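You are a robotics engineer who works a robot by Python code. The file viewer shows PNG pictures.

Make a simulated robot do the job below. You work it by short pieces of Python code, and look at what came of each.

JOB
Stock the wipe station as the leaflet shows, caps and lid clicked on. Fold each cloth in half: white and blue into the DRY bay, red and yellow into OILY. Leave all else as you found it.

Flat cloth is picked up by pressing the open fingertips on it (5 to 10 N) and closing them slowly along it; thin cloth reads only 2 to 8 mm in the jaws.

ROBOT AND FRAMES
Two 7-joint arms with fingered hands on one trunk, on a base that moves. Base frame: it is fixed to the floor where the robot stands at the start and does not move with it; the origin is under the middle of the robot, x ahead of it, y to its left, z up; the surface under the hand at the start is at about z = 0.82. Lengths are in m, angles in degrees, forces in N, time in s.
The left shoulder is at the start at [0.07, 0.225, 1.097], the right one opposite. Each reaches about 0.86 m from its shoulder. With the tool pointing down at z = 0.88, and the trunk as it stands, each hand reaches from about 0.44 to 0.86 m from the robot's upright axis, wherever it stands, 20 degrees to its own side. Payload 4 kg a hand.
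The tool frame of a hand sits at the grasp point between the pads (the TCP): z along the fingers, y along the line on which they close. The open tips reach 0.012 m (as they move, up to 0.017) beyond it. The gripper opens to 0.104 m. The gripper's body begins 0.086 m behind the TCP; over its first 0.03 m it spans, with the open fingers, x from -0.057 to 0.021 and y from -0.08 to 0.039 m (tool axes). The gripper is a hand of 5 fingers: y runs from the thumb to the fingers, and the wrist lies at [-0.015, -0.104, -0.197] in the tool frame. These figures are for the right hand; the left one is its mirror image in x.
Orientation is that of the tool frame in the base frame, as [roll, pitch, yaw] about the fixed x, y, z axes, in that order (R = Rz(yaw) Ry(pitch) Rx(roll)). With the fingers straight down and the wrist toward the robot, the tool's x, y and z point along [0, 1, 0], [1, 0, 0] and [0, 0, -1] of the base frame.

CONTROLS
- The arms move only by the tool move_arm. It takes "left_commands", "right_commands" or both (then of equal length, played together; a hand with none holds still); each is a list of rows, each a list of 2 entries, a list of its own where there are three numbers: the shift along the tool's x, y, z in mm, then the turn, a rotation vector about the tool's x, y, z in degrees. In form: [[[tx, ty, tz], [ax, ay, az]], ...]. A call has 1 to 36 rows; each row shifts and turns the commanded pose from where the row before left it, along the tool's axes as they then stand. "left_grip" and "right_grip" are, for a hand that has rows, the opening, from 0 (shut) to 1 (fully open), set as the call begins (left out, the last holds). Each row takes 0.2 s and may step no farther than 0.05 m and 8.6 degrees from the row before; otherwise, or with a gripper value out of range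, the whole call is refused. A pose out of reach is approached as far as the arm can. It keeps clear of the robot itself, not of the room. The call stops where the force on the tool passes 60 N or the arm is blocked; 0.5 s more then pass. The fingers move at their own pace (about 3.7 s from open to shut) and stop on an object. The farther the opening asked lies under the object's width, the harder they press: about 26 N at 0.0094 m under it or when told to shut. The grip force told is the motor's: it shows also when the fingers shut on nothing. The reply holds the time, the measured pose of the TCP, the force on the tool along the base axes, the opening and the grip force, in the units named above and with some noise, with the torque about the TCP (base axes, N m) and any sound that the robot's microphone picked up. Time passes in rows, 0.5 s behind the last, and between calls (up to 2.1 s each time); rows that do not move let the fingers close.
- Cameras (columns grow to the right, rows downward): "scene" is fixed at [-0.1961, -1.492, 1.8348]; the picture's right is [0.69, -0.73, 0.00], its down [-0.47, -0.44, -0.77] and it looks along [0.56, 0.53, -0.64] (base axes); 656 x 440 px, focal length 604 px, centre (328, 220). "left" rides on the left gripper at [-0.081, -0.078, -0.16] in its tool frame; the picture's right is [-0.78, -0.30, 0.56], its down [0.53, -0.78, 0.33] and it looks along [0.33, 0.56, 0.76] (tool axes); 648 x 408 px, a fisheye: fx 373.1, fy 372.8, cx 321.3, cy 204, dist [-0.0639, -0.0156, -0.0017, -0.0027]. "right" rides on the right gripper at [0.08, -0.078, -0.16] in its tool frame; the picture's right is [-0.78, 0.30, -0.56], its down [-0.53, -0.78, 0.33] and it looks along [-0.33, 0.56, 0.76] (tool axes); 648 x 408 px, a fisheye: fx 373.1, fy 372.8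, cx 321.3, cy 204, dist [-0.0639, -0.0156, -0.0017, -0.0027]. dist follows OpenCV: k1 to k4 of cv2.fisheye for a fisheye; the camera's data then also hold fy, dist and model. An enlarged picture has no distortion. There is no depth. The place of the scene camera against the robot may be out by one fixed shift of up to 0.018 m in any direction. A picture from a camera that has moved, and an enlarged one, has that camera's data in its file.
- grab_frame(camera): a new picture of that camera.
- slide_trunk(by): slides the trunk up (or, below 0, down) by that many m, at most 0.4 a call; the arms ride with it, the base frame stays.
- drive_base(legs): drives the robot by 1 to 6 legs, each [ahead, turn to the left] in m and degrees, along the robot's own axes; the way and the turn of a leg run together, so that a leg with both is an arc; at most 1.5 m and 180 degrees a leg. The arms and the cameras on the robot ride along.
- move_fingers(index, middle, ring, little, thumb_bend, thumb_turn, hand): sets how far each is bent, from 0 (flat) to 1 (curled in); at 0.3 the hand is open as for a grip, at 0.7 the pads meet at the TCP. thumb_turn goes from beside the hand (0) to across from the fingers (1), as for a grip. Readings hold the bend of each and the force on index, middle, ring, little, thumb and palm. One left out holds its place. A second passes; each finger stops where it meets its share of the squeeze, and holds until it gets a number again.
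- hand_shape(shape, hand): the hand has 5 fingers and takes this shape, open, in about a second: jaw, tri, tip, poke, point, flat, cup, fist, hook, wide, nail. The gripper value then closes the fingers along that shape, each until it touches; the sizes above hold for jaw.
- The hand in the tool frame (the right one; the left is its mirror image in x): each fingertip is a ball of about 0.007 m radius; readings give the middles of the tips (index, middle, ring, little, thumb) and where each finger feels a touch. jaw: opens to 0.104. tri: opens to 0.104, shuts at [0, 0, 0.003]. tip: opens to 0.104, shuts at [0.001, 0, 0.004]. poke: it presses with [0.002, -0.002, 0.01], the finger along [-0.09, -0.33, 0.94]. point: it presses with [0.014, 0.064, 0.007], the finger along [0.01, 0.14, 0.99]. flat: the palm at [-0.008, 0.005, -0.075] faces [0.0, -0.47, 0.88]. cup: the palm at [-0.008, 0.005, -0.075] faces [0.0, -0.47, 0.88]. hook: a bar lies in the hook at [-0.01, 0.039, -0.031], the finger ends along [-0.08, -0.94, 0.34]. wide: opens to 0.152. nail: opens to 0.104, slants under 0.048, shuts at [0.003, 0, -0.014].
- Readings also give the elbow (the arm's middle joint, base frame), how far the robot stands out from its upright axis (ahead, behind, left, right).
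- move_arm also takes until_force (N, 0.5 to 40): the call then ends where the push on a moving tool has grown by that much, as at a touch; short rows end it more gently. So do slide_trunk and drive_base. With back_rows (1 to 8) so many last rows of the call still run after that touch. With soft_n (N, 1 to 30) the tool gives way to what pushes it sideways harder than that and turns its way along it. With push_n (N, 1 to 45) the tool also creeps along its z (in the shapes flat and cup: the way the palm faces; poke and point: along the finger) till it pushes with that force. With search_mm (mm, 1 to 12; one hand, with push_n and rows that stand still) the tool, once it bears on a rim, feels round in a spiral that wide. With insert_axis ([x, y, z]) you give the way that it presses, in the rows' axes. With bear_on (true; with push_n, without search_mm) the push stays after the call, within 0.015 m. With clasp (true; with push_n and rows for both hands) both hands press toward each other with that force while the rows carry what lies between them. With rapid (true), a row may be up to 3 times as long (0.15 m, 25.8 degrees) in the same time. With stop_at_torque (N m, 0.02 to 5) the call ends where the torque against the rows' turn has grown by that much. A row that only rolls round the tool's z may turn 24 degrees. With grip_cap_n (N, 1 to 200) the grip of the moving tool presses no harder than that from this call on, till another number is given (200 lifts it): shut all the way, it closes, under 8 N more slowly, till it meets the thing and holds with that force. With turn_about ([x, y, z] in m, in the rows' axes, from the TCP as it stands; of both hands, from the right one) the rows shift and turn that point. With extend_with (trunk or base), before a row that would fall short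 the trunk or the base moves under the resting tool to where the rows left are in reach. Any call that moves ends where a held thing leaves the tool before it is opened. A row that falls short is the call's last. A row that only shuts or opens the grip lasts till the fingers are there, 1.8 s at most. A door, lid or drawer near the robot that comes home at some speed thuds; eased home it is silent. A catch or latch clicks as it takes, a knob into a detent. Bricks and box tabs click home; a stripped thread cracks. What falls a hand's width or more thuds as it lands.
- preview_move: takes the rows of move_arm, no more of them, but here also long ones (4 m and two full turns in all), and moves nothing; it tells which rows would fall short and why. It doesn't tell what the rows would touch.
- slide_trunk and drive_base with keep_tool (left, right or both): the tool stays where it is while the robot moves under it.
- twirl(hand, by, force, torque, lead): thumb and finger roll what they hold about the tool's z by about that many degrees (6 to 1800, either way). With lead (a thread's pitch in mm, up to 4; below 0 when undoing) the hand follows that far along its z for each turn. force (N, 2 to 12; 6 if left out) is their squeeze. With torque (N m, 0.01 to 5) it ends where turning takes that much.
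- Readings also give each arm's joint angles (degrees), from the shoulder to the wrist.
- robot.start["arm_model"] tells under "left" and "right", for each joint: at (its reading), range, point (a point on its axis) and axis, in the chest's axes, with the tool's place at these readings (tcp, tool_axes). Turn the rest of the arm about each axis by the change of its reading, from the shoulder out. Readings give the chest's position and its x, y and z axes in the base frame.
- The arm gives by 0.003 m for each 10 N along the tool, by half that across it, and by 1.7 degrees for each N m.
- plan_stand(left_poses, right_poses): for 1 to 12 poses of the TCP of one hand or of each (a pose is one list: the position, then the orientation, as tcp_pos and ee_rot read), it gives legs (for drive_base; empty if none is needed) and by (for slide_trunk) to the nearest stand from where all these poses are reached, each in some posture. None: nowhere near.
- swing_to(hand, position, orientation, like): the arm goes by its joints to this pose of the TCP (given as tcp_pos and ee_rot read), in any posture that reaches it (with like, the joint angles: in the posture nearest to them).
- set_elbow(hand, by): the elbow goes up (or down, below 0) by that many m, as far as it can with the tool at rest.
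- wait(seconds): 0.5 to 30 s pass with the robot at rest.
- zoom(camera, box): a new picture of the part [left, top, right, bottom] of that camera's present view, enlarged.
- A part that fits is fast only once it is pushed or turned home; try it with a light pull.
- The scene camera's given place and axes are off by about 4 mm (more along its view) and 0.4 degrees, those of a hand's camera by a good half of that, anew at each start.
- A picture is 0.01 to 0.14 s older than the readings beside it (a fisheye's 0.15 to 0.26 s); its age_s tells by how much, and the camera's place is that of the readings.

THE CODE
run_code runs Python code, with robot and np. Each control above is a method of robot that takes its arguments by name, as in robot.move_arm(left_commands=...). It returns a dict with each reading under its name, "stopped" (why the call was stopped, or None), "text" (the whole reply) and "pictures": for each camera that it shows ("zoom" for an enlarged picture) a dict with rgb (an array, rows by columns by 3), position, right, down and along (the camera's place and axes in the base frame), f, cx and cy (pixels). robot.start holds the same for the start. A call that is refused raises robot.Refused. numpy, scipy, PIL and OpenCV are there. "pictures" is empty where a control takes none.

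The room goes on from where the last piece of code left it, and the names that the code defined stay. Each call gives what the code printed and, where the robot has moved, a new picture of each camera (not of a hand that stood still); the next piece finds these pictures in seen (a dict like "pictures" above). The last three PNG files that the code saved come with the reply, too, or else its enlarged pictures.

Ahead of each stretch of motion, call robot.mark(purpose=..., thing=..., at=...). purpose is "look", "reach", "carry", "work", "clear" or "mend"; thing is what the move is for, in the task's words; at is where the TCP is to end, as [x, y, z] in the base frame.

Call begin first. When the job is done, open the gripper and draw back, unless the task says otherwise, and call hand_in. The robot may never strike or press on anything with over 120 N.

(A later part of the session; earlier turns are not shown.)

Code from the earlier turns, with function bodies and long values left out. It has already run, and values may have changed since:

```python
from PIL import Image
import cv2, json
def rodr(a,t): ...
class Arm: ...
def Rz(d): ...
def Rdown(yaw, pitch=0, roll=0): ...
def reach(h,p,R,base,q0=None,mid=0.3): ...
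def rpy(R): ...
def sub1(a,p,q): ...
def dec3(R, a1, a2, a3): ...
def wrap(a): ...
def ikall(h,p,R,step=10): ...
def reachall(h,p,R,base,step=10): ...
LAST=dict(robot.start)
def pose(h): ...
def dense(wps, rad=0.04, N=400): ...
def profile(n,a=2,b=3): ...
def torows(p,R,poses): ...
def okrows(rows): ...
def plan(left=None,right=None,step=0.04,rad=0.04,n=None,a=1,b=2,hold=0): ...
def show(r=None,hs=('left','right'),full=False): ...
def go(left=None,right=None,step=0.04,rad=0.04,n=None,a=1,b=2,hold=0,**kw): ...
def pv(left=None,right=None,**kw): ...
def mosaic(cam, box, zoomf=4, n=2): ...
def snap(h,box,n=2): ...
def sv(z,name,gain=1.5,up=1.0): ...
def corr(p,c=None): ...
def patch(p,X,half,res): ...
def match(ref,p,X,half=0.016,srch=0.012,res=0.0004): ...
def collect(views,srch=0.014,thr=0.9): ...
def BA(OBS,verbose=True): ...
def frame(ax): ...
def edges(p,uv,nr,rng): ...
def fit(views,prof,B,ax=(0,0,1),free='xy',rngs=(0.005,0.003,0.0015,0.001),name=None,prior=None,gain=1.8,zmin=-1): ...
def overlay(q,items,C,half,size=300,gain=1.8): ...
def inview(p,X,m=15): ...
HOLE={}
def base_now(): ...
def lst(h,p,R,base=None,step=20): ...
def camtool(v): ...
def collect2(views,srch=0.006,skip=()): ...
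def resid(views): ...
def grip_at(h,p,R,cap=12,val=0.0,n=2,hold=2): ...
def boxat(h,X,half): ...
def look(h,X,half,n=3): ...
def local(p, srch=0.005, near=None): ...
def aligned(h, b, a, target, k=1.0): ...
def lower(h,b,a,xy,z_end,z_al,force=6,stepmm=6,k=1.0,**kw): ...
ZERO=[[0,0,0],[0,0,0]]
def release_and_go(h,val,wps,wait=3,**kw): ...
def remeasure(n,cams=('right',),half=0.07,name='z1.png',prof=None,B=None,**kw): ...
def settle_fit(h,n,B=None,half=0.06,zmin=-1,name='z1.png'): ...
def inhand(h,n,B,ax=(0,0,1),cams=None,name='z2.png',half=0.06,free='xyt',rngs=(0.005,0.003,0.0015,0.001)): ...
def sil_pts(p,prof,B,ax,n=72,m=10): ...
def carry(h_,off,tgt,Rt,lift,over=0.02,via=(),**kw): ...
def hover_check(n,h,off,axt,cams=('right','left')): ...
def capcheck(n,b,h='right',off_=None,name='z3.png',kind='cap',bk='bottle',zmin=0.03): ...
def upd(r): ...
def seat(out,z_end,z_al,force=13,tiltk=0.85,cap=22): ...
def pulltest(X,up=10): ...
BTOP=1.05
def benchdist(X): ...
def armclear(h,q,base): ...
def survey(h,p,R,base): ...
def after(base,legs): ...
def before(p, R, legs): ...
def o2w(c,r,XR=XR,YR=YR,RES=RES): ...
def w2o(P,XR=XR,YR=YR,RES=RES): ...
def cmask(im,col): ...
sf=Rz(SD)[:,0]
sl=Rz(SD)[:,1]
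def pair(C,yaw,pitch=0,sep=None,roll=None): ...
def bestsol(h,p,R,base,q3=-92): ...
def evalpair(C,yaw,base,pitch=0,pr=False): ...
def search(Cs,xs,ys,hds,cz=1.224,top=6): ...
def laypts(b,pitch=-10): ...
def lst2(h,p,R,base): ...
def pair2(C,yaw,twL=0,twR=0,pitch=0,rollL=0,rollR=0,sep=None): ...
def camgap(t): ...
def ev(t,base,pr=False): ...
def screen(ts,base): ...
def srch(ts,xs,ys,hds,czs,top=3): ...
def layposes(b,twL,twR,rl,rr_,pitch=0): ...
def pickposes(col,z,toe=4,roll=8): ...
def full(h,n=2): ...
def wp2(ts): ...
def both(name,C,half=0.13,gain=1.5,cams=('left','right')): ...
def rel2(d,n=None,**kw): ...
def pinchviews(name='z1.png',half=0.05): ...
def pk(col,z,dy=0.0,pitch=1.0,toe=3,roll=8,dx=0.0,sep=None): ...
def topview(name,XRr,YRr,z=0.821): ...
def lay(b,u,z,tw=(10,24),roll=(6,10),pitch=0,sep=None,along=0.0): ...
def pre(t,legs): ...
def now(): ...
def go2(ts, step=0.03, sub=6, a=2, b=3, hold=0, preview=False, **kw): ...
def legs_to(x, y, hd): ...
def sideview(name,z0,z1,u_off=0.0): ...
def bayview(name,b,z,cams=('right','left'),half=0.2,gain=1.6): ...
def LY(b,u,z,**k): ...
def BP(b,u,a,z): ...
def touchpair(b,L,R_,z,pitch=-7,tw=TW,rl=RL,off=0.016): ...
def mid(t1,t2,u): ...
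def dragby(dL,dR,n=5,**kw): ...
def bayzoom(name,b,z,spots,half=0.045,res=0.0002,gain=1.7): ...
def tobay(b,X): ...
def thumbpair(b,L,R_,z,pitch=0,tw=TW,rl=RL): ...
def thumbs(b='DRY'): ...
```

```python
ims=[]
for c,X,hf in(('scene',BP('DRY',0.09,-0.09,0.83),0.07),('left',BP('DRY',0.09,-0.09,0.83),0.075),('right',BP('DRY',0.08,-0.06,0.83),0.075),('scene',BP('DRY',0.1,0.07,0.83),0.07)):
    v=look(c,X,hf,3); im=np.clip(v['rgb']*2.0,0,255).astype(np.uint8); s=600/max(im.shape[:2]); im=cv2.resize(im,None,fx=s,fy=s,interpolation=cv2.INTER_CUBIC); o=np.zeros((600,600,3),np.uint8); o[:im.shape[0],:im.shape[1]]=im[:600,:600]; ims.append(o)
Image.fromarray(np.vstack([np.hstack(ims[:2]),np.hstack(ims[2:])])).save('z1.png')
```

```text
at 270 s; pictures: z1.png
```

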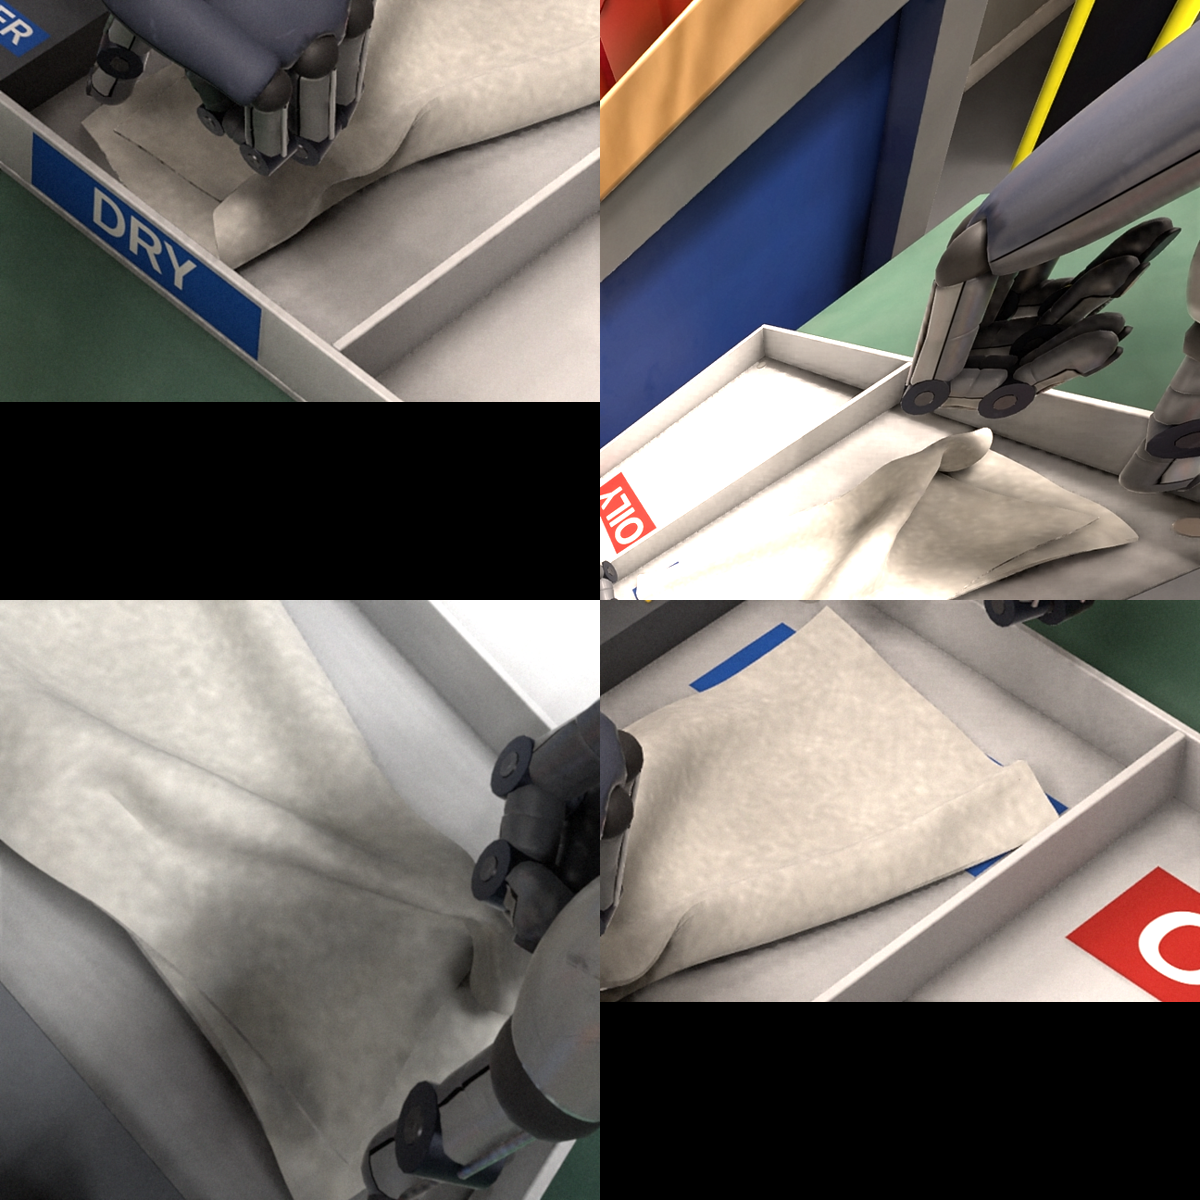

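```python
robot.mark(purpose='mend',thing='white cloth',at=[float(x) for x in BP('DRY',0.075,-0.095,0.84)])
upd(robot.move_fingers(hand='right',index=0.71,middle=0.71,thumb_bend=0.5)); show(hs=('right',),full=True)
```

```text
t 270.9 stopped None base [0.1742, -0.6156, -46.8] chest [0.1798, -0.6146, 1.262]
  right [0.6007, -0.9273, 0.8635] [176.4, -10.2, 19.6] F [-0.9, -0.8, -1.0] w 0.0363 g 0.1 ff [0.0, 0.0, 0.0, 0.0, 0.0, 0.0] q [58.3, 0.8, -92.4, 84.5, 17.4, -91.0, 114.6] el [0.266, -1.014, 1.088]
   tips [[0.0048, -0.0151, -0.0358], [-0.0092, -0.006, -0.0279], [-0.025, -0.0074, -0.0559], [-0.0362, -0.0086, -0.0625], [-0.0033, -0.0456, 0.0034]] bend [0.89, 0.84, 0.95, 0.96, 0.36, 1.0] T [0.16, -0.19, -0.18]
at 271 s; pictures: scene, right
```

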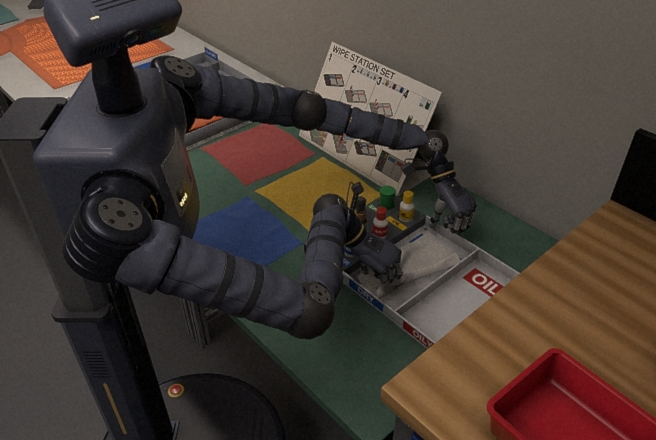

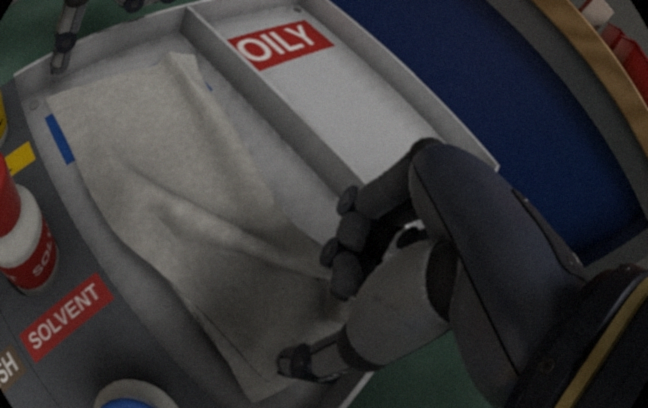

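```python
def thumbat(h,b,u,a,z,pitch,tw,rl,th):
    R=lay(b,0.08,z,(tw,tw),(rl,rl),pitch=pitch)[h][1]; return (BP(b,u,a,z+0.007)-R@np.array(th),R)
def TP(dz): return {'left':thumbat('left','DRY',0.031,0.121,0.826+dz,4,-3,8,LAST['left_fingertips'][4]),'right':thumbat('right','DRY',0.041,-0.103,0.828+dz,4,15,9,(-0.001,-0.035,0.004))}
t=TP(0.018); print(camgap(t)); pv(**wp2([t]))
go(**wp2([t]),n=4,hold=4); show(full=True); print(thumbs())
bayview('b1.png','DRY',0.828)
```

```text
0.11843749184245987
2 rows: every row is in reach
left fingertips at the last pose, as now bent (base frame): [[0.804, -0.936, 0.901], [0.818, -0.939, 0.899], [0.833, -0.947, 0.907], [0.846, -0.947, 0.913], [0.813, -0.896, 0.851]]
right fingertips at the last pose, as now bent (base frame): [[0.593, -0.904, 0.894], [0.582, -0.916, 0.886], [0.562, -0.917, 0.911], [0.55, -0.918, 0.915], [0.584, -0.877, 0.853]]
t 273.0 stopped None base [0.1742, -0.6156, -46.8] chest [0.1797, -0.6146, 1.262]
  left [0.8003, -0.9529, 0.8569] [176.0, 7.6, -8.4] F [-1.0, -0.6, 2.4] w 0.0503 g 0.1 ff [0.1, 0.0, 0.0, 0.0, 0.1, 0.1] q [60.5, 30.0, -66.9, 42.6, 106.5, -53.7, -55.9] el [0.679, -0.601, 1.124]
   tips [[-0.004, -0.0142, -0.0444], [0.0106, -0.0134, -0.0452], [0.0249, -0.0072, -0.055], [0.0374, -0.0083, -0.0619], [0.0064, -0.0587, 0.0017]] bend [0.93, 0.93, 0.95, 0.96, 0.33, 1.0] T [0.33, -0.25, -0.16]
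  right [0.5959, -0.9211, 0.8595] [176.0, -8.0, 11.1] F [0.0, -1.5, -0.6] w 0.0168 g 0.1 ff [0.0, 0.0, 0.1, 0.0, 0.0, 0.0] q [56.5, -3.8, -91.1, 79.6, 17.1, -98.4, 118.7] el [0.28, -0.99, 1.081]
   tips [[0.0048, -0.0127, -0.0205], [-0.0097, -0.0038, -0.012], [-0.025, -0.0074, -0.0559], [-0.0362, -0.0086, -0.0625], [-0.002, -0.0338, 0.0028]] bend [0.82, 0.77, 0.95, 0.96, 0.58, 1.0] T [0.17, 0.01, -0.26]
{'left': array([0.031, 0.122, 0.85 ]), 'right': array([ 0.043, -0.104,  0.854])}
at 273 s; pictures: scene, right, left, b1.png
```

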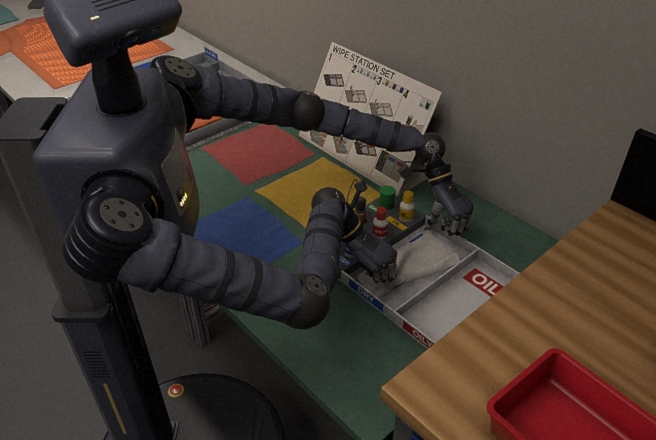

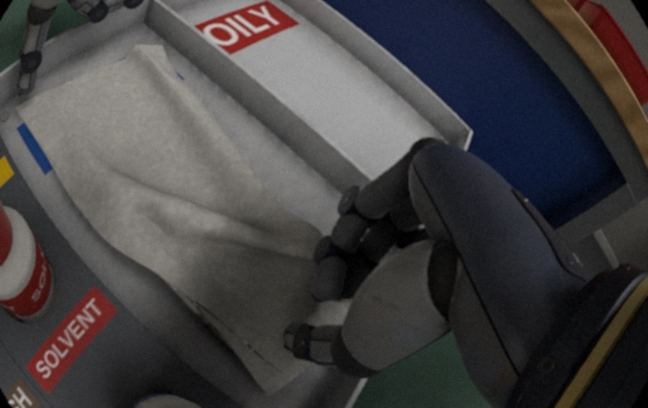

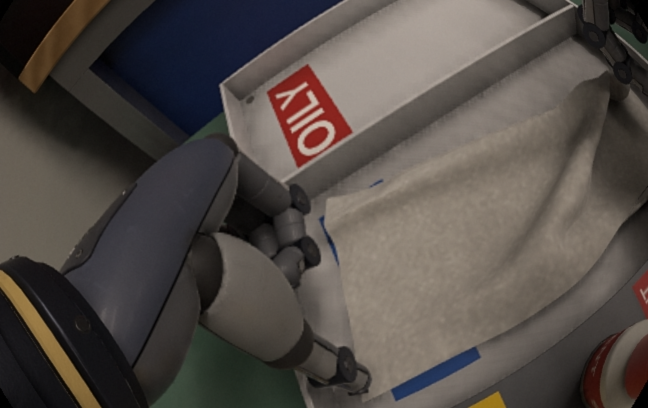

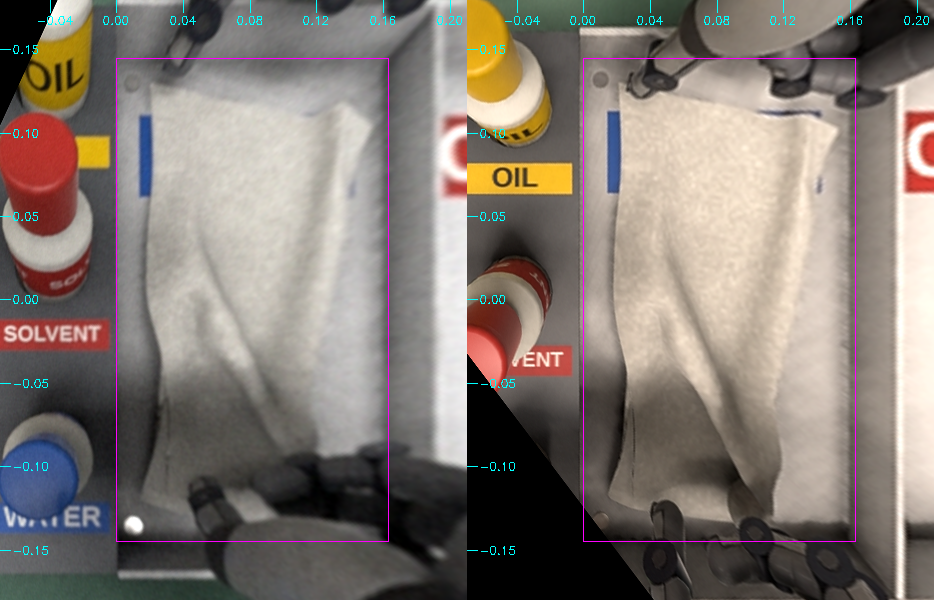

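```python
t=TP(0.0); go(**wp2([t]),n=4)
r=upd(robot.move_arm(left_commands=[ZERO]*4,right_commands=[ZERO]*4,push_n=5.5)); show(full=True); print(thumbs())
def tipsbay(h,b='DRY'): return [tobay(b,pose(h)[0]+pose(h)[1]@np.array(x)) for x in LAST[h+'_fingertips']]
print(tipsbay('right'))
bayview('b1.png','DRY',0.828)
```

```text
t 275.6 stopped None base [0.1742, -0.6156, -46.8] chest [0.1789, -0.6142, 1.2624]
  left [0.7984, -0.953, 0.8384] [176.2, 8.0, -8.3] F [0.0, 0.0, 4.4] w 0.0503 g 0.0 ff [0.0, 0.1, 0.0, 0.1, 0.0, 0.0] q [59.4, 27.4, -65.8, 37.7, 107.2, -53.8, -59.5] el [0.671, -0.612, 1.116]
   tips [[-0.004, -0.0142, -0.0444], [0.0106, -0.0134, -0.0452], [0.0249, -0.0072, -0.055], [0.0374, -0.0083, -0.0619], [0.0061, -0.0585, 0.0013]] bend [0.93, 0.93, 0.95, 0.96, 0.33, 1.0] T [0.24, 0.0, 0.01]
  right [0.5965, -0.9206, 0.8398] [176.2, -8.1, 10.5] F [-1.1, -0.4, 5.2] w 0.0172 g 0.0 ff [0.0, 0.0, 0.0, 0.0, 0.1, 0.0] q [55.4, -4.6, -92.7, 76.3, 16.8, -95.7, 120.0] el [0.28, -0.984, 1.076]
   tips [[0.0053, -0.0046, -0.0039], [-0.0108, 0.0048, 0.0027], [-0.025, -0.0074, -0.0559], [-0.0362, -0.0086, -0.0625], [-0.0031, -0.0353, 0.003]] bend [0.75, 0.71, 0.95, 0.96, 0.58, 1.0] T [0.27, -0.05, -0.05]
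{'left': array([0.031, 0.119, 0.832]), 'right': array([ 0.041, -0.105,  0.834])}
[array([ 0.068, -0.09 ,  0.844]), array([ 0.082, -0.102,  0.836]), array([ 0.072, -0.128,  0.891]), array([ 0.074, -0.14 ,  0.896]), array([ 0.041, -0.105,  0.834])]
at 276 s; pictures: scene, right, left, b1.png
```

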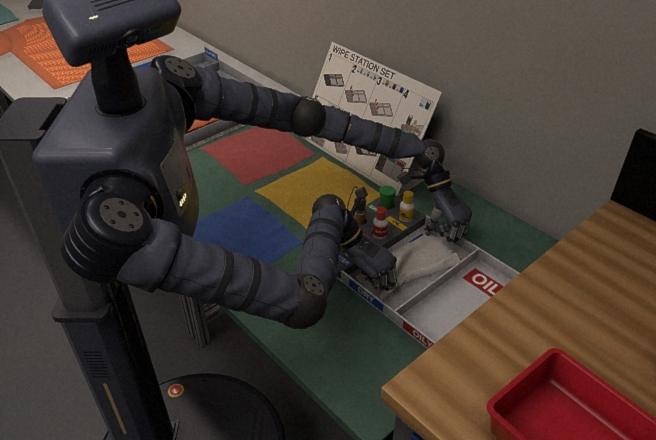

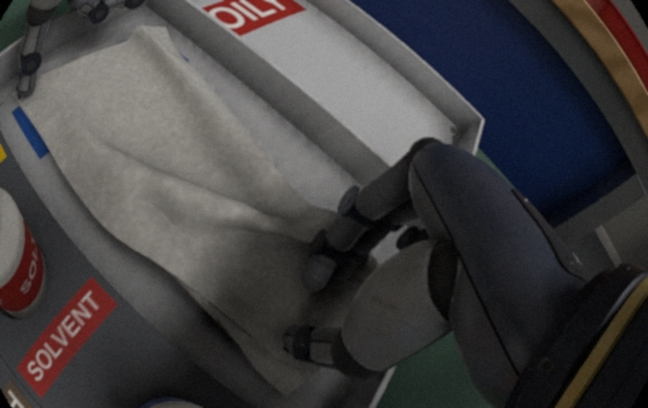

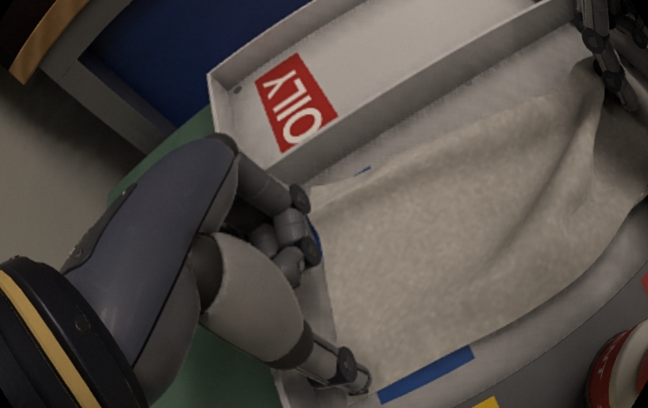

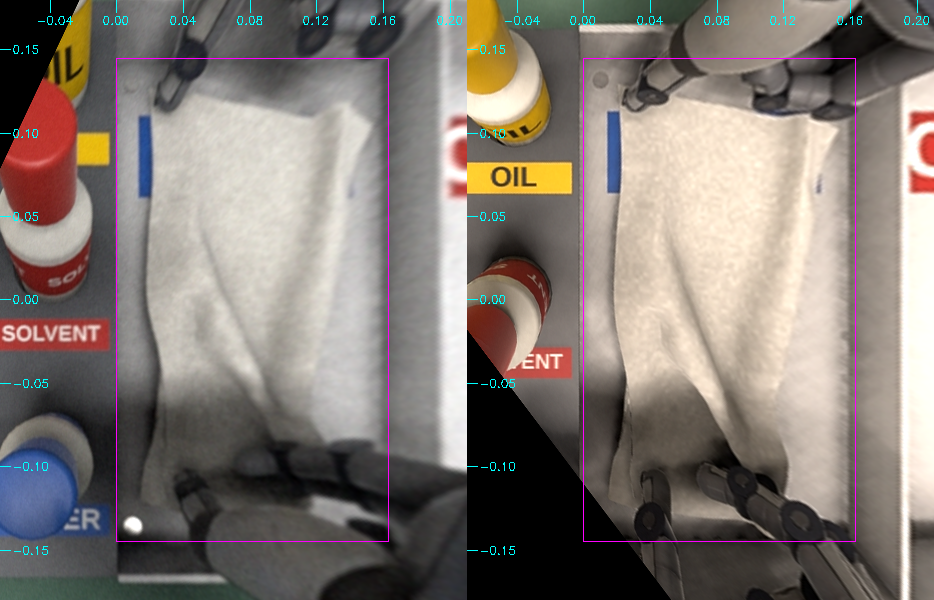

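```python
upd(robot.move_fingers(hand='right',index=0.32,middle=0.32)); print(LAST['right_bend'])
for i in range(5):
    if max(LAST['right_bend'][:2])<0.37: break
    upd(robot.wait(seconds=1.5)); print(LAST['time'],LAST['right_bend'],LAST['right_ft_force'])
show(full=True); print(tipsbay('right'))
bayview('b1.png','DRY',0.828)
```

```text
[0.54, 0.56, 0.95, 0.96, 0.55, 1.0]
278.8 [0.32, 0.36, 0.95, 0.96, 0.51, 1.0] [-0.7, -0.5, 4.5]
t 278.8 stopped None base [0.1742, -0.6156, -46.8] chest [0.1789, -0.6144, 1.2623]
  left [0.7984, -0.9531, 0.8383] [176.2, 8.0, -8.3] F [-0.1, 0.2, 4.4] w 0.0503 g 0.0 ff [0.0, 0.0, 0.0, 0.1, 0.0, 0.0] q [59.4, 27.4, -65.9, 37.7, 107.1, -53.9, -59.4] el [0.671, -0.612, 1.116]
   tips [[-0.004, -0.0142, -0.0444], [0.0106, -0.0134, -0.0452], [0.0249, -0.0072, -0.055], [0.0374, -0.0083, -0.0619], [0.0061, -0.0585, 0.0013]] bend [0.93, 0.93, 0.95, 0.96, 0.33, 1.0] T [0.25, -0.01, 0.01]
  right [0.5965, -0.9209, 0.8397] [176.1, -8.1, 10.6] F [-0.7, -0.5, 4.5] w 0.0722 g 0.1 ff [0.0, 0.1, 0.1, 0.0, 0.1, 0.1] q [55.4, -4.6, -92.7, 76.3, 16.7, -95.8, 120.1] el [0.28, -0.984, 1.076]
   tips [[0.0058, 0.0556, 0.0044], [-0.0109, 0.0496, 0.0053], [-0.025, -0.0074, -0.0559], [-0.0362, -0.0086, -0.0625], [-0.0008, -0.032, 0.0013]] bend [0.32, 0.36, 0.95, 0.96, 0.51, 1.0] T [0.17, -0.05, -0.1]
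[array([ 0.126, -0.073,  0.84 ]), array([ 0.125, -0.09 ,  0.836]), array([ 0.072, -0.128,  0.891]), array([ 0.074, -0.14 ,  0.896]), array([ 0.044, -0.102,  0.836])]
at 279 s; pictures: scene, right, b1.png
```

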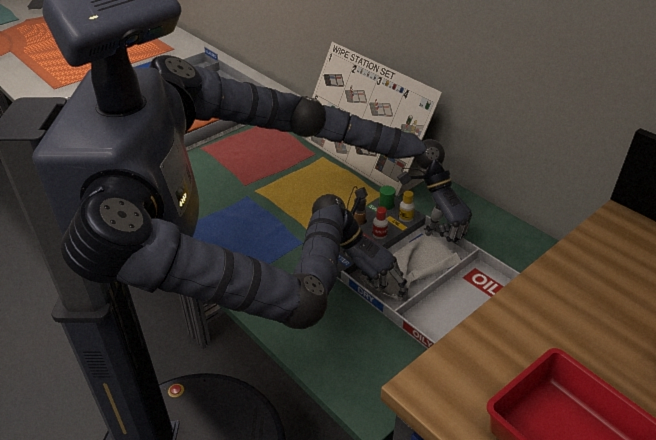

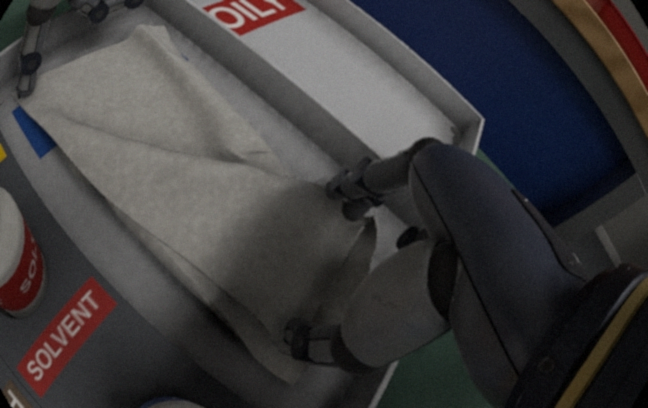

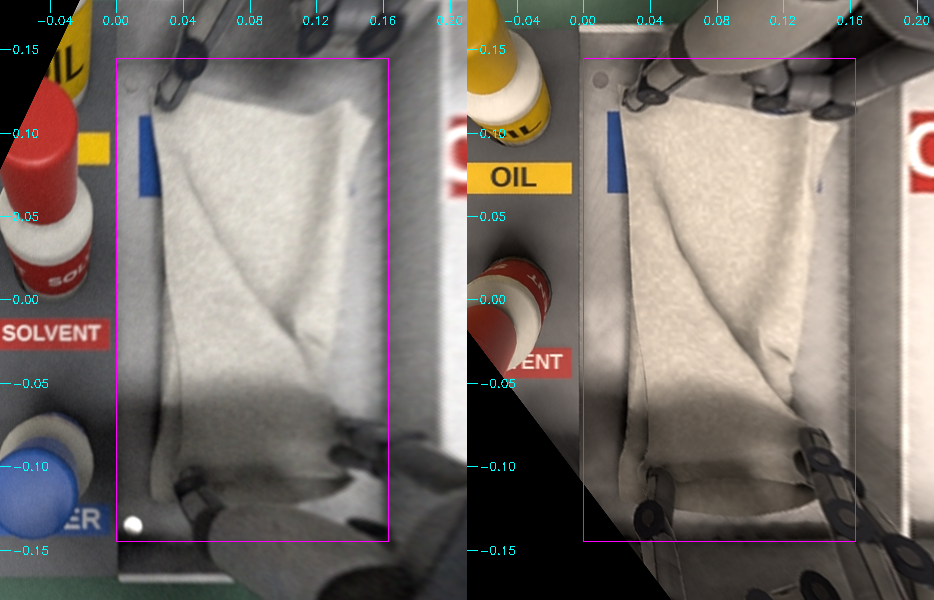

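```python
p,R=pose('left'); go(left=[(p-sl*0.012-sf*0.001,R)],n=3,push_n=5); print(thumbs())
robot.mark(purpose='clear',thing='white cloth',at=[float(x) for x in pose('left')[0]+[0,0,0.06]])
t=now(); u1={h:(t[h][0]+[0,0,0.025],t[h][1]) for h in t}
u2=LY('DRY',0.10,0.93)
go2([u1,u2],step=0.03); show()
bayview('b1.png','DRY',0.828)
sv(look('scene',BP('DRY',0.08,0,0.84),0.17,3),'s1.png',2.0)
```

```text
{'left': array([0.041, 0.118, 0.832]), 'right': array([ 0.045, -0.103,  0.835])}
t 281.6 stopped stopped in row 4 (right hand): the held thing left the tool; the commanded pose is now the measured one base [0.1742, -0.6156, -46.8] chest [0.1793, -0.6148, 1.2609]
  left [0.7884, -0.9639, 0.9016] [178.2, 6.6, -0.5] F [0.0, -0.3, 1.7] w 0.0503 g 0.2 ff [0.0, 0.1, 0.0, 0.0, 0.1, 0.0] q [64.0, 35.5, -71.3, 58.5, 95.9, -49.3, -31.4] el [0.694, -0.577, 1.144]
  right [0.5928, -0.9365, 0.9023] [178.4, -8.2, 15.7] F [-0.6, 0.0, 0.6] w 0.0745 g 0.0 ff [0.1, 0.0, 0.1, 0.0, 0.0, 0.0] q [61.2, 1.4, -88.0, 87.6, 22.5, -98.2, 113.1] el [0.27, -1.023, 1.102]
at 282 s; pictures: scene, right, left, b1.png, s1.png
```

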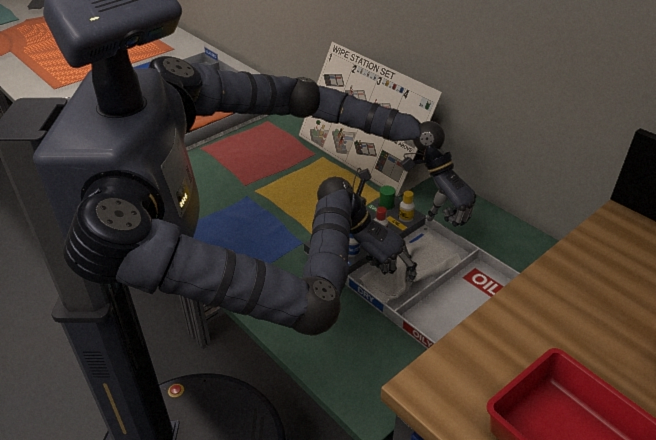

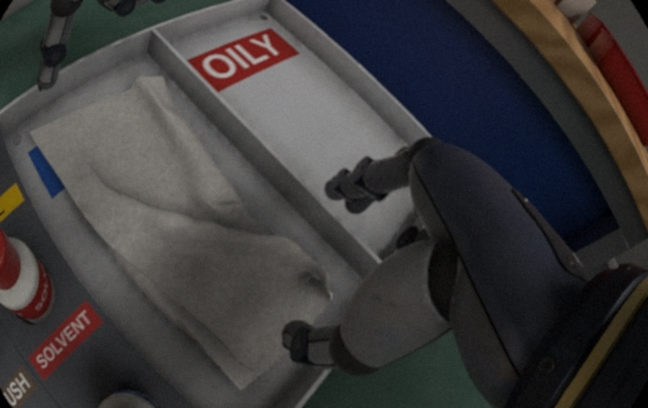

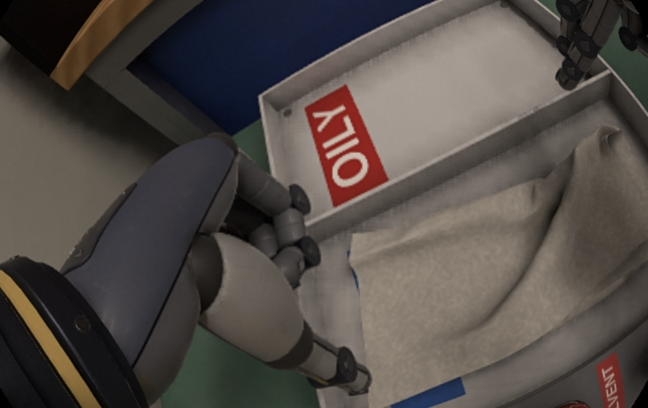

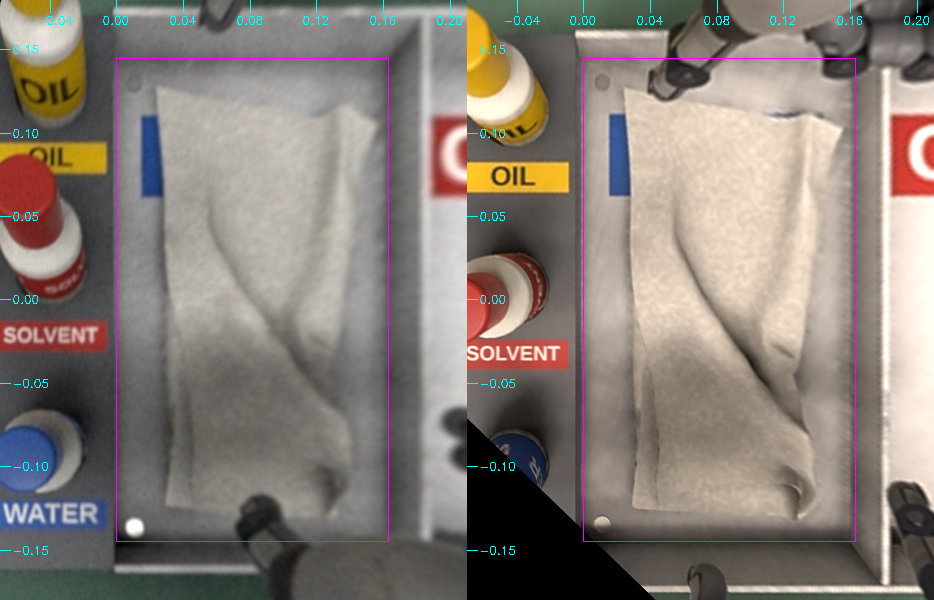

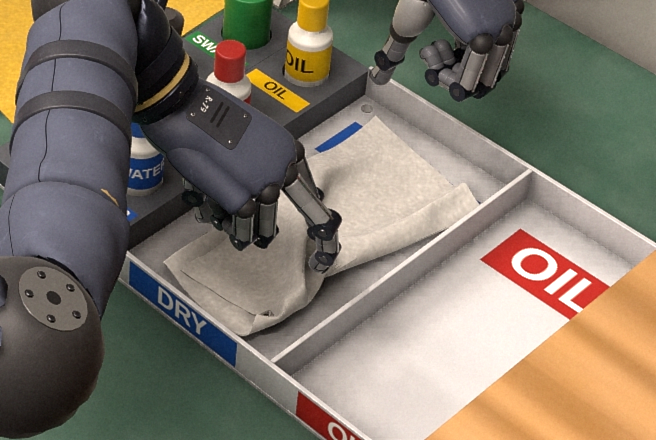

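```python
import linecache
ks=[k for k in linecache.cache if k.startswith('code')]
ks.sort(key=lambda s:int(s[4:]))
print(ks[-1],len(ks))
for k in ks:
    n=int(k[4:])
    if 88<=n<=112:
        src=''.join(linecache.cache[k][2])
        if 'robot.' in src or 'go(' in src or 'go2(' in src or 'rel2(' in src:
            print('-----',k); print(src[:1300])
```

```text
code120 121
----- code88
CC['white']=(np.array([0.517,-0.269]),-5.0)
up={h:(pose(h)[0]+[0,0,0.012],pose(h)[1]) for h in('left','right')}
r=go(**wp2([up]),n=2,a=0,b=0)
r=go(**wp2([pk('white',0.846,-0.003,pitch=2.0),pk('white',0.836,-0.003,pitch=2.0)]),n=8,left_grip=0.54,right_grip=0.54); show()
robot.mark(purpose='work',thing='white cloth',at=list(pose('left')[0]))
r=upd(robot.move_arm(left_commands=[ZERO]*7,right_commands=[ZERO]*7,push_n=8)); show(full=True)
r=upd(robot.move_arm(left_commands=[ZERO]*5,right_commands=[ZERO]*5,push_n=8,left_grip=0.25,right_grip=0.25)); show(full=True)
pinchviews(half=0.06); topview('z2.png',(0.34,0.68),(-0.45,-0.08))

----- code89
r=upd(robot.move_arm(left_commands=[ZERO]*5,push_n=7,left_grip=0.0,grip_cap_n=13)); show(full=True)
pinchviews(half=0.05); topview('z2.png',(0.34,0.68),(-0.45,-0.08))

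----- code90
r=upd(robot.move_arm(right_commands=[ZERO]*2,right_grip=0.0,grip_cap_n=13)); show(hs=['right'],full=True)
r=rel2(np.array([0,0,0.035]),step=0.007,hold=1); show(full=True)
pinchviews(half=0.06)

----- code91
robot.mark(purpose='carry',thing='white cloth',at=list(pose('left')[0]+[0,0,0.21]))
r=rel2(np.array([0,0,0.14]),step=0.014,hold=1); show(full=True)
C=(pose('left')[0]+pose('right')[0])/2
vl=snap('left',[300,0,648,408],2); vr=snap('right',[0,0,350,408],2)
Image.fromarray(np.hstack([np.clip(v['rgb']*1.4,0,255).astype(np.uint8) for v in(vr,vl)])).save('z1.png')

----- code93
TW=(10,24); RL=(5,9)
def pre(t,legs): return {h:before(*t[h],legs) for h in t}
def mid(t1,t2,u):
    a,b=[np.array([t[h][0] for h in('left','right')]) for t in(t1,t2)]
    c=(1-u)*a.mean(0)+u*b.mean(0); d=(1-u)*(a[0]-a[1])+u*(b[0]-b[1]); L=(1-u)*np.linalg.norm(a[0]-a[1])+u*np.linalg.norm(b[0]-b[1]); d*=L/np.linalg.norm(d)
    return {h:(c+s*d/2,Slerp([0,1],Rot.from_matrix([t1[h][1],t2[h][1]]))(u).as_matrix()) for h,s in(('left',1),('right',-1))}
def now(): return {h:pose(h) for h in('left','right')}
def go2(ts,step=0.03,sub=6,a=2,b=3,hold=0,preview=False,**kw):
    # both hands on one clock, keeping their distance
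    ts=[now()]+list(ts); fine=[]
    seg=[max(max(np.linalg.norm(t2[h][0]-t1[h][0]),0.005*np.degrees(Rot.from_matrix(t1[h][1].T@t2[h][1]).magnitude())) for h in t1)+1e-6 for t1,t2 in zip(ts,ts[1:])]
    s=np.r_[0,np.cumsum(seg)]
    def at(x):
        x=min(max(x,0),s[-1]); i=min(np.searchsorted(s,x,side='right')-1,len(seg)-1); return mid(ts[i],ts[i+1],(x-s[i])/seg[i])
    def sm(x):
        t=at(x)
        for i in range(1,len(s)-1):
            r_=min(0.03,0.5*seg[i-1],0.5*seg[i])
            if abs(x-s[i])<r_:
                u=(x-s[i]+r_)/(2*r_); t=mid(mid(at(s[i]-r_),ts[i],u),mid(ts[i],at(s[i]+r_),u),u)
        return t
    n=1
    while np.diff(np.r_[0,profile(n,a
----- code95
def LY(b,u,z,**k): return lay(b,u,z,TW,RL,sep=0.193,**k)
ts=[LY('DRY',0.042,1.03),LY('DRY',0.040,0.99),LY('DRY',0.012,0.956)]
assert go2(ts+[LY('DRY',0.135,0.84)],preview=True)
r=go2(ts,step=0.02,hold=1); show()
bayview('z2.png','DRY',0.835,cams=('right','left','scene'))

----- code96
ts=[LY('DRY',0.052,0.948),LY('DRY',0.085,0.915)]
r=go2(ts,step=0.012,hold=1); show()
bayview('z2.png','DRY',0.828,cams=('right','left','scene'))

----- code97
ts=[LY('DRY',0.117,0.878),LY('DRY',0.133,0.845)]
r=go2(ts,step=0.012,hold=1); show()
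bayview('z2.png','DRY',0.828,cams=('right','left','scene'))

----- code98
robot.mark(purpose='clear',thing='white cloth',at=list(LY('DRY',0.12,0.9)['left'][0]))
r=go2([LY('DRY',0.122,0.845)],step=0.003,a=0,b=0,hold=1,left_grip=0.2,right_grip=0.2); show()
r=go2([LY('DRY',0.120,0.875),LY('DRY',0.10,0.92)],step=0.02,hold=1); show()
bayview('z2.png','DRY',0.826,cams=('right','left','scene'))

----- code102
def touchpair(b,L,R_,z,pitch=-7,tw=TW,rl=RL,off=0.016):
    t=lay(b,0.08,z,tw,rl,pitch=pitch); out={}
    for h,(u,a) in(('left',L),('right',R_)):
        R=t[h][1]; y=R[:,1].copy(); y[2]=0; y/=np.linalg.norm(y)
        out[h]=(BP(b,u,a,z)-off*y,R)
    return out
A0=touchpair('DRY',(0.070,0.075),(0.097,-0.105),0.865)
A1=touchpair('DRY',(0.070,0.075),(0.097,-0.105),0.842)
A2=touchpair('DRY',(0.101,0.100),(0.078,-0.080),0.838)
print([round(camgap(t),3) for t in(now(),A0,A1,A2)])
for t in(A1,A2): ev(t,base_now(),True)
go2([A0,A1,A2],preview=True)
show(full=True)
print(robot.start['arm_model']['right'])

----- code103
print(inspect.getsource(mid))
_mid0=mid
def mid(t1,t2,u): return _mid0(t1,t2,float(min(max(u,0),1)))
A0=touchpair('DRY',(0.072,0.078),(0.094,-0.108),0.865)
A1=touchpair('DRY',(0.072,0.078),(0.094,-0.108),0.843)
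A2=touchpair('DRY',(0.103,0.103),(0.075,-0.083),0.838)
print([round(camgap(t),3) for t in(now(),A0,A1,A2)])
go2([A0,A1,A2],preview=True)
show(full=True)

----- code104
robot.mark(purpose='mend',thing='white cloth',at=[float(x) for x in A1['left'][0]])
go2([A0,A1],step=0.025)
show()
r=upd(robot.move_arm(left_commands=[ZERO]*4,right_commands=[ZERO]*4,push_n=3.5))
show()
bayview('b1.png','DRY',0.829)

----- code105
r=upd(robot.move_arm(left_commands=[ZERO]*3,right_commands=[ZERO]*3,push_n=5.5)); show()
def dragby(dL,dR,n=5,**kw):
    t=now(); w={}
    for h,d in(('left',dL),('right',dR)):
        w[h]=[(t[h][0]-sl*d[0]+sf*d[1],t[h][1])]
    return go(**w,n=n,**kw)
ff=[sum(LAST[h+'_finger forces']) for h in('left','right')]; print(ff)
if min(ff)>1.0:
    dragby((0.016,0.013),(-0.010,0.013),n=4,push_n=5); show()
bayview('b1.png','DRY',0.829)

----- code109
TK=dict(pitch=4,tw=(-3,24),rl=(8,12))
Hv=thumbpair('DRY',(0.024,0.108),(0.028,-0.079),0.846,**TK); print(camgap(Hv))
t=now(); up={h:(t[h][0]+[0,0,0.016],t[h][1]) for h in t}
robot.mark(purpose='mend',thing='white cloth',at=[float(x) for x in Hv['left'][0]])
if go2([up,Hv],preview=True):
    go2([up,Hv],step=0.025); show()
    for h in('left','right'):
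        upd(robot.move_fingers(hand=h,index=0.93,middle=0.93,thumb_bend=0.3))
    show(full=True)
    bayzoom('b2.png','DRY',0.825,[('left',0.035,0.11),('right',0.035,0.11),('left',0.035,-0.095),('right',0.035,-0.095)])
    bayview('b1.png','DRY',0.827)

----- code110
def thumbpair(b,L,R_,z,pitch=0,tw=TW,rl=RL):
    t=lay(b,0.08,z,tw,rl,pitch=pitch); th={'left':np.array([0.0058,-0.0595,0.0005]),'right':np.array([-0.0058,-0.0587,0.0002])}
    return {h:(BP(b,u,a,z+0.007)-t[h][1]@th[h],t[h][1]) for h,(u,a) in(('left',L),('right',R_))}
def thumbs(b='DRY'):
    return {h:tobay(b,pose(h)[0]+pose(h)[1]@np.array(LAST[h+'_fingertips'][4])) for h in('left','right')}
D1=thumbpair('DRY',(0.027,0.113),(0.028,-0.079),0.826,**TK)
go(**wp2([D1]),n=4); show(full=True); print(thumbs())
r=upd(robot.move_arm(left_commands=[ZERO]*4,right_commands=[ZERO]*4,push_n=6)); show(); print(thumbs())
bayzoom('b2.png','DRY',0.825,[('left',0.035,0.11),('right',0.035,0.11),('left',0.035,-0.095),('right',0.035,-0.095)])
at 282 s; pictures: none, as the robot has not moved
```

```python
b0=base_now(); print(b0)
for L in(-0.16,-0.19,-0.22):
    for t in(40,46,52,58):
        b=after(b0,[[L,t]]); b=(b[0],b[1],b[2],1.26)
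        print(L,t,np.round(b,3),[round(ev(pk('blue',z,dy),b),1) for z,dy in((0.836,0),(0.836,-0.026),(1.08,-0.026))])
```

```text
(0.1793, -0.6148, -46.92885858683308, 1.2609)
-0.16 40 [ 0.04  -0.544 -6.929  1.26 ] [np.float64(21.9), np.float64(18.0), -99]
-0.16 46 [ 0.037 -0.552 -0.929  1.26 ] [np.float64(23.5), np.float64(20.0), np.float64(1.3)]
-0.16 52 [ 0.035 -0.56   5.071  1.26 ] [np.float64(20.5), np.float64(17.2), -99]
-0.16 58 [ 0.033 -0.568 11.071  1.26 ] [np.float64(17.5), np.float64(14.5), -99]
-0.19 40 [ 0.013 -0.53  -6.929  1.26 ] [np.float64(26.6), np.float64(22.4), np.float64(4.2)]
-0.19 46 [ 0.01  -0.54  -0.929  1.26 ] [np.float64(27.0), np.float64(23.2), np.float64(5.2)]
-0.19 52 [ 0.008 -0.549  5.071  1.26 ] [np.float64(23.8), np.float64(20.2), np.float64(1.5)]
-0.19 58 [ 0.006 -0.559 11.071  1.26 ] [np.float64(20.7), np.float64(17.4), -99]
-0.22 40 [-0.013 -0.517 -6.929  1.26 ] [np.float64(31.6), np.float64(27.1), np.float64(9.9)]
-0.22 46 [-0.016 -0.528 -0.929  1.26 ] [np.float64(30.9), np.float64(26.7), np.float64(9.4)]
-0.22 52 [-0.019 -0.539  5.071  1.26 ] [np.float64(27.6), np.float64(23.6), np.float64(5.7)]
-0.22 58 [-0.021 -0.55  11.071  1.26 ] [np.float64(24.3), np.float64(20.6), np.float64(2.0)]
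at 282 s; pictures: none, as the robot has not moved
```

```python
legs=[[-0.215,44]]; b=after(base_now(),legs); print(b)
for z,dy in((1.02,0),(0.836,0),(0.836,-0.026),(0.97,-0.026)): print(z); ev(pk('blue',z,dy),b,True)
tA=pre(pk('blue',1.02,0.0,pitch=1.5),legs); print([tA[h][0].round(3) for h in tA],[tobay('DRY',tA[h][0]) for h in tA],camgap(tA))
t=now(); u1={h:(t[h][0]+[0,0,0.09],t[h][1]) for h in t}
m=mid(t,tA,0.2); u1={h:(np.r_[m[h][0][:2],1.0],m[h][1]) for h in m}
go2([u1,tA],preview=True)
v=corr(look('scene',BP('DRY',-0.08,0.0,0.93),0.12,3)); sv(v,'s1.png',2.0)
print(HOLE, BTOP)
```

```text
(np.float64(-0.010913170975244163), np.float64(-0.5263895093320223), -2.92885858683308, 1.2609)
1.02
    left D=0.328 [  94.   47. -105.  126.   48.  -64.   87.] m18 elbow [ 0.32 -0.09  1.27] [0.866, 0.767, 0.737]
    right D=0.315 [ 86.  43. -96. 128.  44. -78.  95.] m15 elbow [ 0.29 -0.98  1.24] [0.223, 0.228, 0.486]
0.836
    left D=0.400 [  65.   42. -104.  110.   19.  -54.   92.] m33 elbow [ 0.31 -0.11  1.15] [0.866, 0.751, 0.735]
    right D=0.389 [ 53.  40. -91. 113.  15. -67.  92.] m31 elbow [ 0.25 -0.96  1.1 ] [0.171, 0.176, 0.468]
0.836
    left D=0.379 [ 53.  45. -92. 115.  16. -59.  85.] m29 elbow [ 0.28 -0.1   1.11] [0.866, 0.753, 0.736]
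    right D=0.370 [ 50.  41. -91. 117.  12. -71.  94.] m27 elbow [ 0.24 -0.96  1.09] [0.167, 0.172, 0.47]
0.97
    left D=0.315 [ 77.  49. -97. 128.  36. -68.  87.] m15 elbow [ 0.31 -0.08  1.21] [0.866, 0.76, 0.736]
    right D=0.304 [ 71.  44. -91. 131.  32. -81.  95.] m13 elbow [ 0.28 -0.98  1.18] [0.185, 0.19, 0.48]
[array([ 0.589, -0.902,  1.02 ]), array([ 0.437, -1.024,  1.02 ])] [array([ 0.056, -0.103,  1.02 ]), array([ 0.191, -0.243,  1.02 ])] 0.08182370953124592
12 rows every row is in reach
{'swabs': array([ 0.8109, -0.7605,  0.8508]), 'oil': array([ 0.8052, -0.8281,  0.8508]), 'brush': array([ 0.7153, -0.7523,  0.8508]), 'solvent': array([ 0.7096, -0.82  ,  0.8508]), 'wax': array([ 0.6198, -0.7442,  0.8508]), 'water': array([ 0.614 , -0.8119,  0.8508])} 1.05
at 282 s; pictures: scene, s1.png
```

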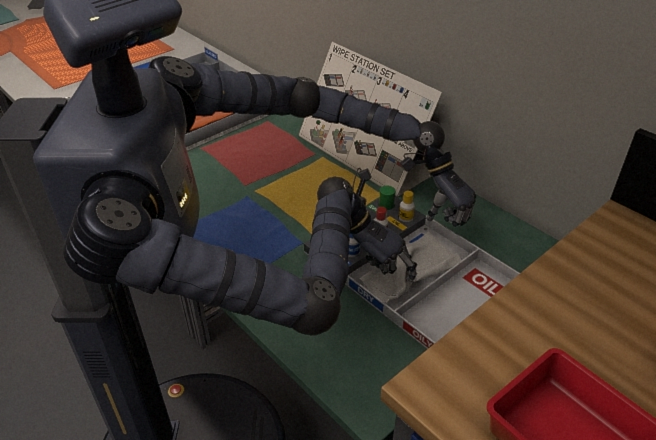

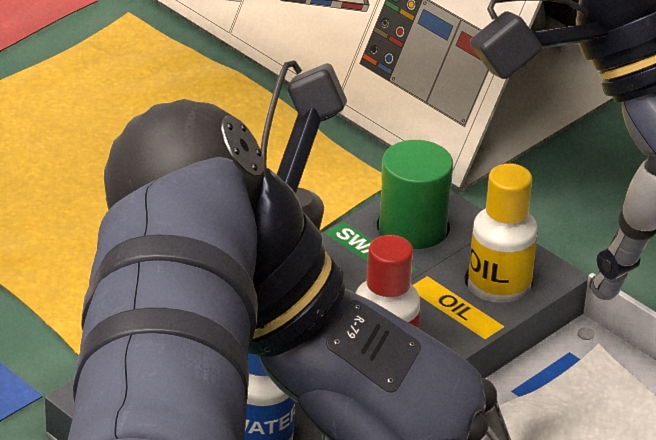

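```python
tA=pre(pk('blue',1.0,0.02,pitch=1.5,roll=8.5),legs); t=now(); m=mid(t,tA,0.2); u1={h:(np.r_[m[h][0][:2],0.985],m[h][1]) for h in m}
assert go2([u1,tA],preview=True)
robot.mark(purpose='reach',thing='blue cloth',at=[float(x) for x in pk('blue',0.836)['left'][0]])
r=go2([u1,tA],step=0.03,left_grip=0.52,right_grip=0.52); show()
assert not r['stopped']
r=upd(robot.drive_base(legs=legs)); show(full=True)
```

```text
11 rows every row is in reach
t 284.2 stopped None base [0.1742, -0.6156, -46.8] chest [0.1796, -0.6146, 1.2608]
  left [0.6013, -0.9173, 1.0003] [178.3, 8.5, 35.8] F [0.2, -0.2, 0.4] w 0.0542 g 0.0 ff [0.0, 0.0, 0.0, 0.0, 0.0, 0.1] q [66.9, 45.9, -77.0, 121.3, 41.2, -72.8, 72.5] el [0.709, -0.524, 1.169]
  right [0.4495, -1.0389, 0.9999] [178.6, -8.3, 42.2] F [0.7, 0.7, 1.2] w 0.0538 g 0.1 ff [0.0, 0.0, 0.0, 0.0, 0.0, 0.0] q [68.1, 42.7, -79.6, 124.3, 37.3, -81.5, 84.4] el [0.073, -1.1371, 1.169]
t 287.0 stopped None base [-0.0074, -0.5269, -3.1] chest [-0.0111, -0.5248, 1.2608]
  left [0.5026, -0.4518, 1.0001] [178.4, 8.5, 79.5] F [-0.7, -0.9, 1.9] w 0.0542 g 0.0 ff [0.0, 0.0, 0.1, 0.1, 0.0, 0.0] q [66.8, 46.0, -77.0, 121.3, 41.3, -72.7, 72.3] el [0.31, -0.094, 1.169]
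   tips [[-0.0083, 0.0338, 0.0038], [0.0089, 0.0342, 0.0034], [0.0255, -0.0066, -0.0561], [0.036, -0.008, -0.062], [-0.0005, -0.0348, 0.0023]] bend [0.49, 0.49, 0.95, 0.96, 0.49, 1.0] T [0.18, 0.09, -0.15]
  right [0.4778, -0.6453, 0.9999] [178.6, -8.3, 85.8] F [-0.7, 0.3, 0.9] w 0.0538 g 0.1 ff [0.0, 0.0, 0.1, 0.0, 0.1, 0.1] q [68.0, 42.7, -79.5, 124.2, 37.3, -81.5, 84.3] el [0.273, -0.976, 1.168]
   tips [[0.0075, 0.0336, 0.0034], [-0.0092, 0.0338, 0.0041], [-0.025, -0.0074, -0.0559], [-0.0362, -0.0086, -0.0625], [0.0, -0.0348, 0.0028]] bend [0.49, 0.49, 0.95, 0.96, 0.49, 1.0] T [-0.06, 0.12, -0.12]
at 287 s; pictures: scene, right, left
```

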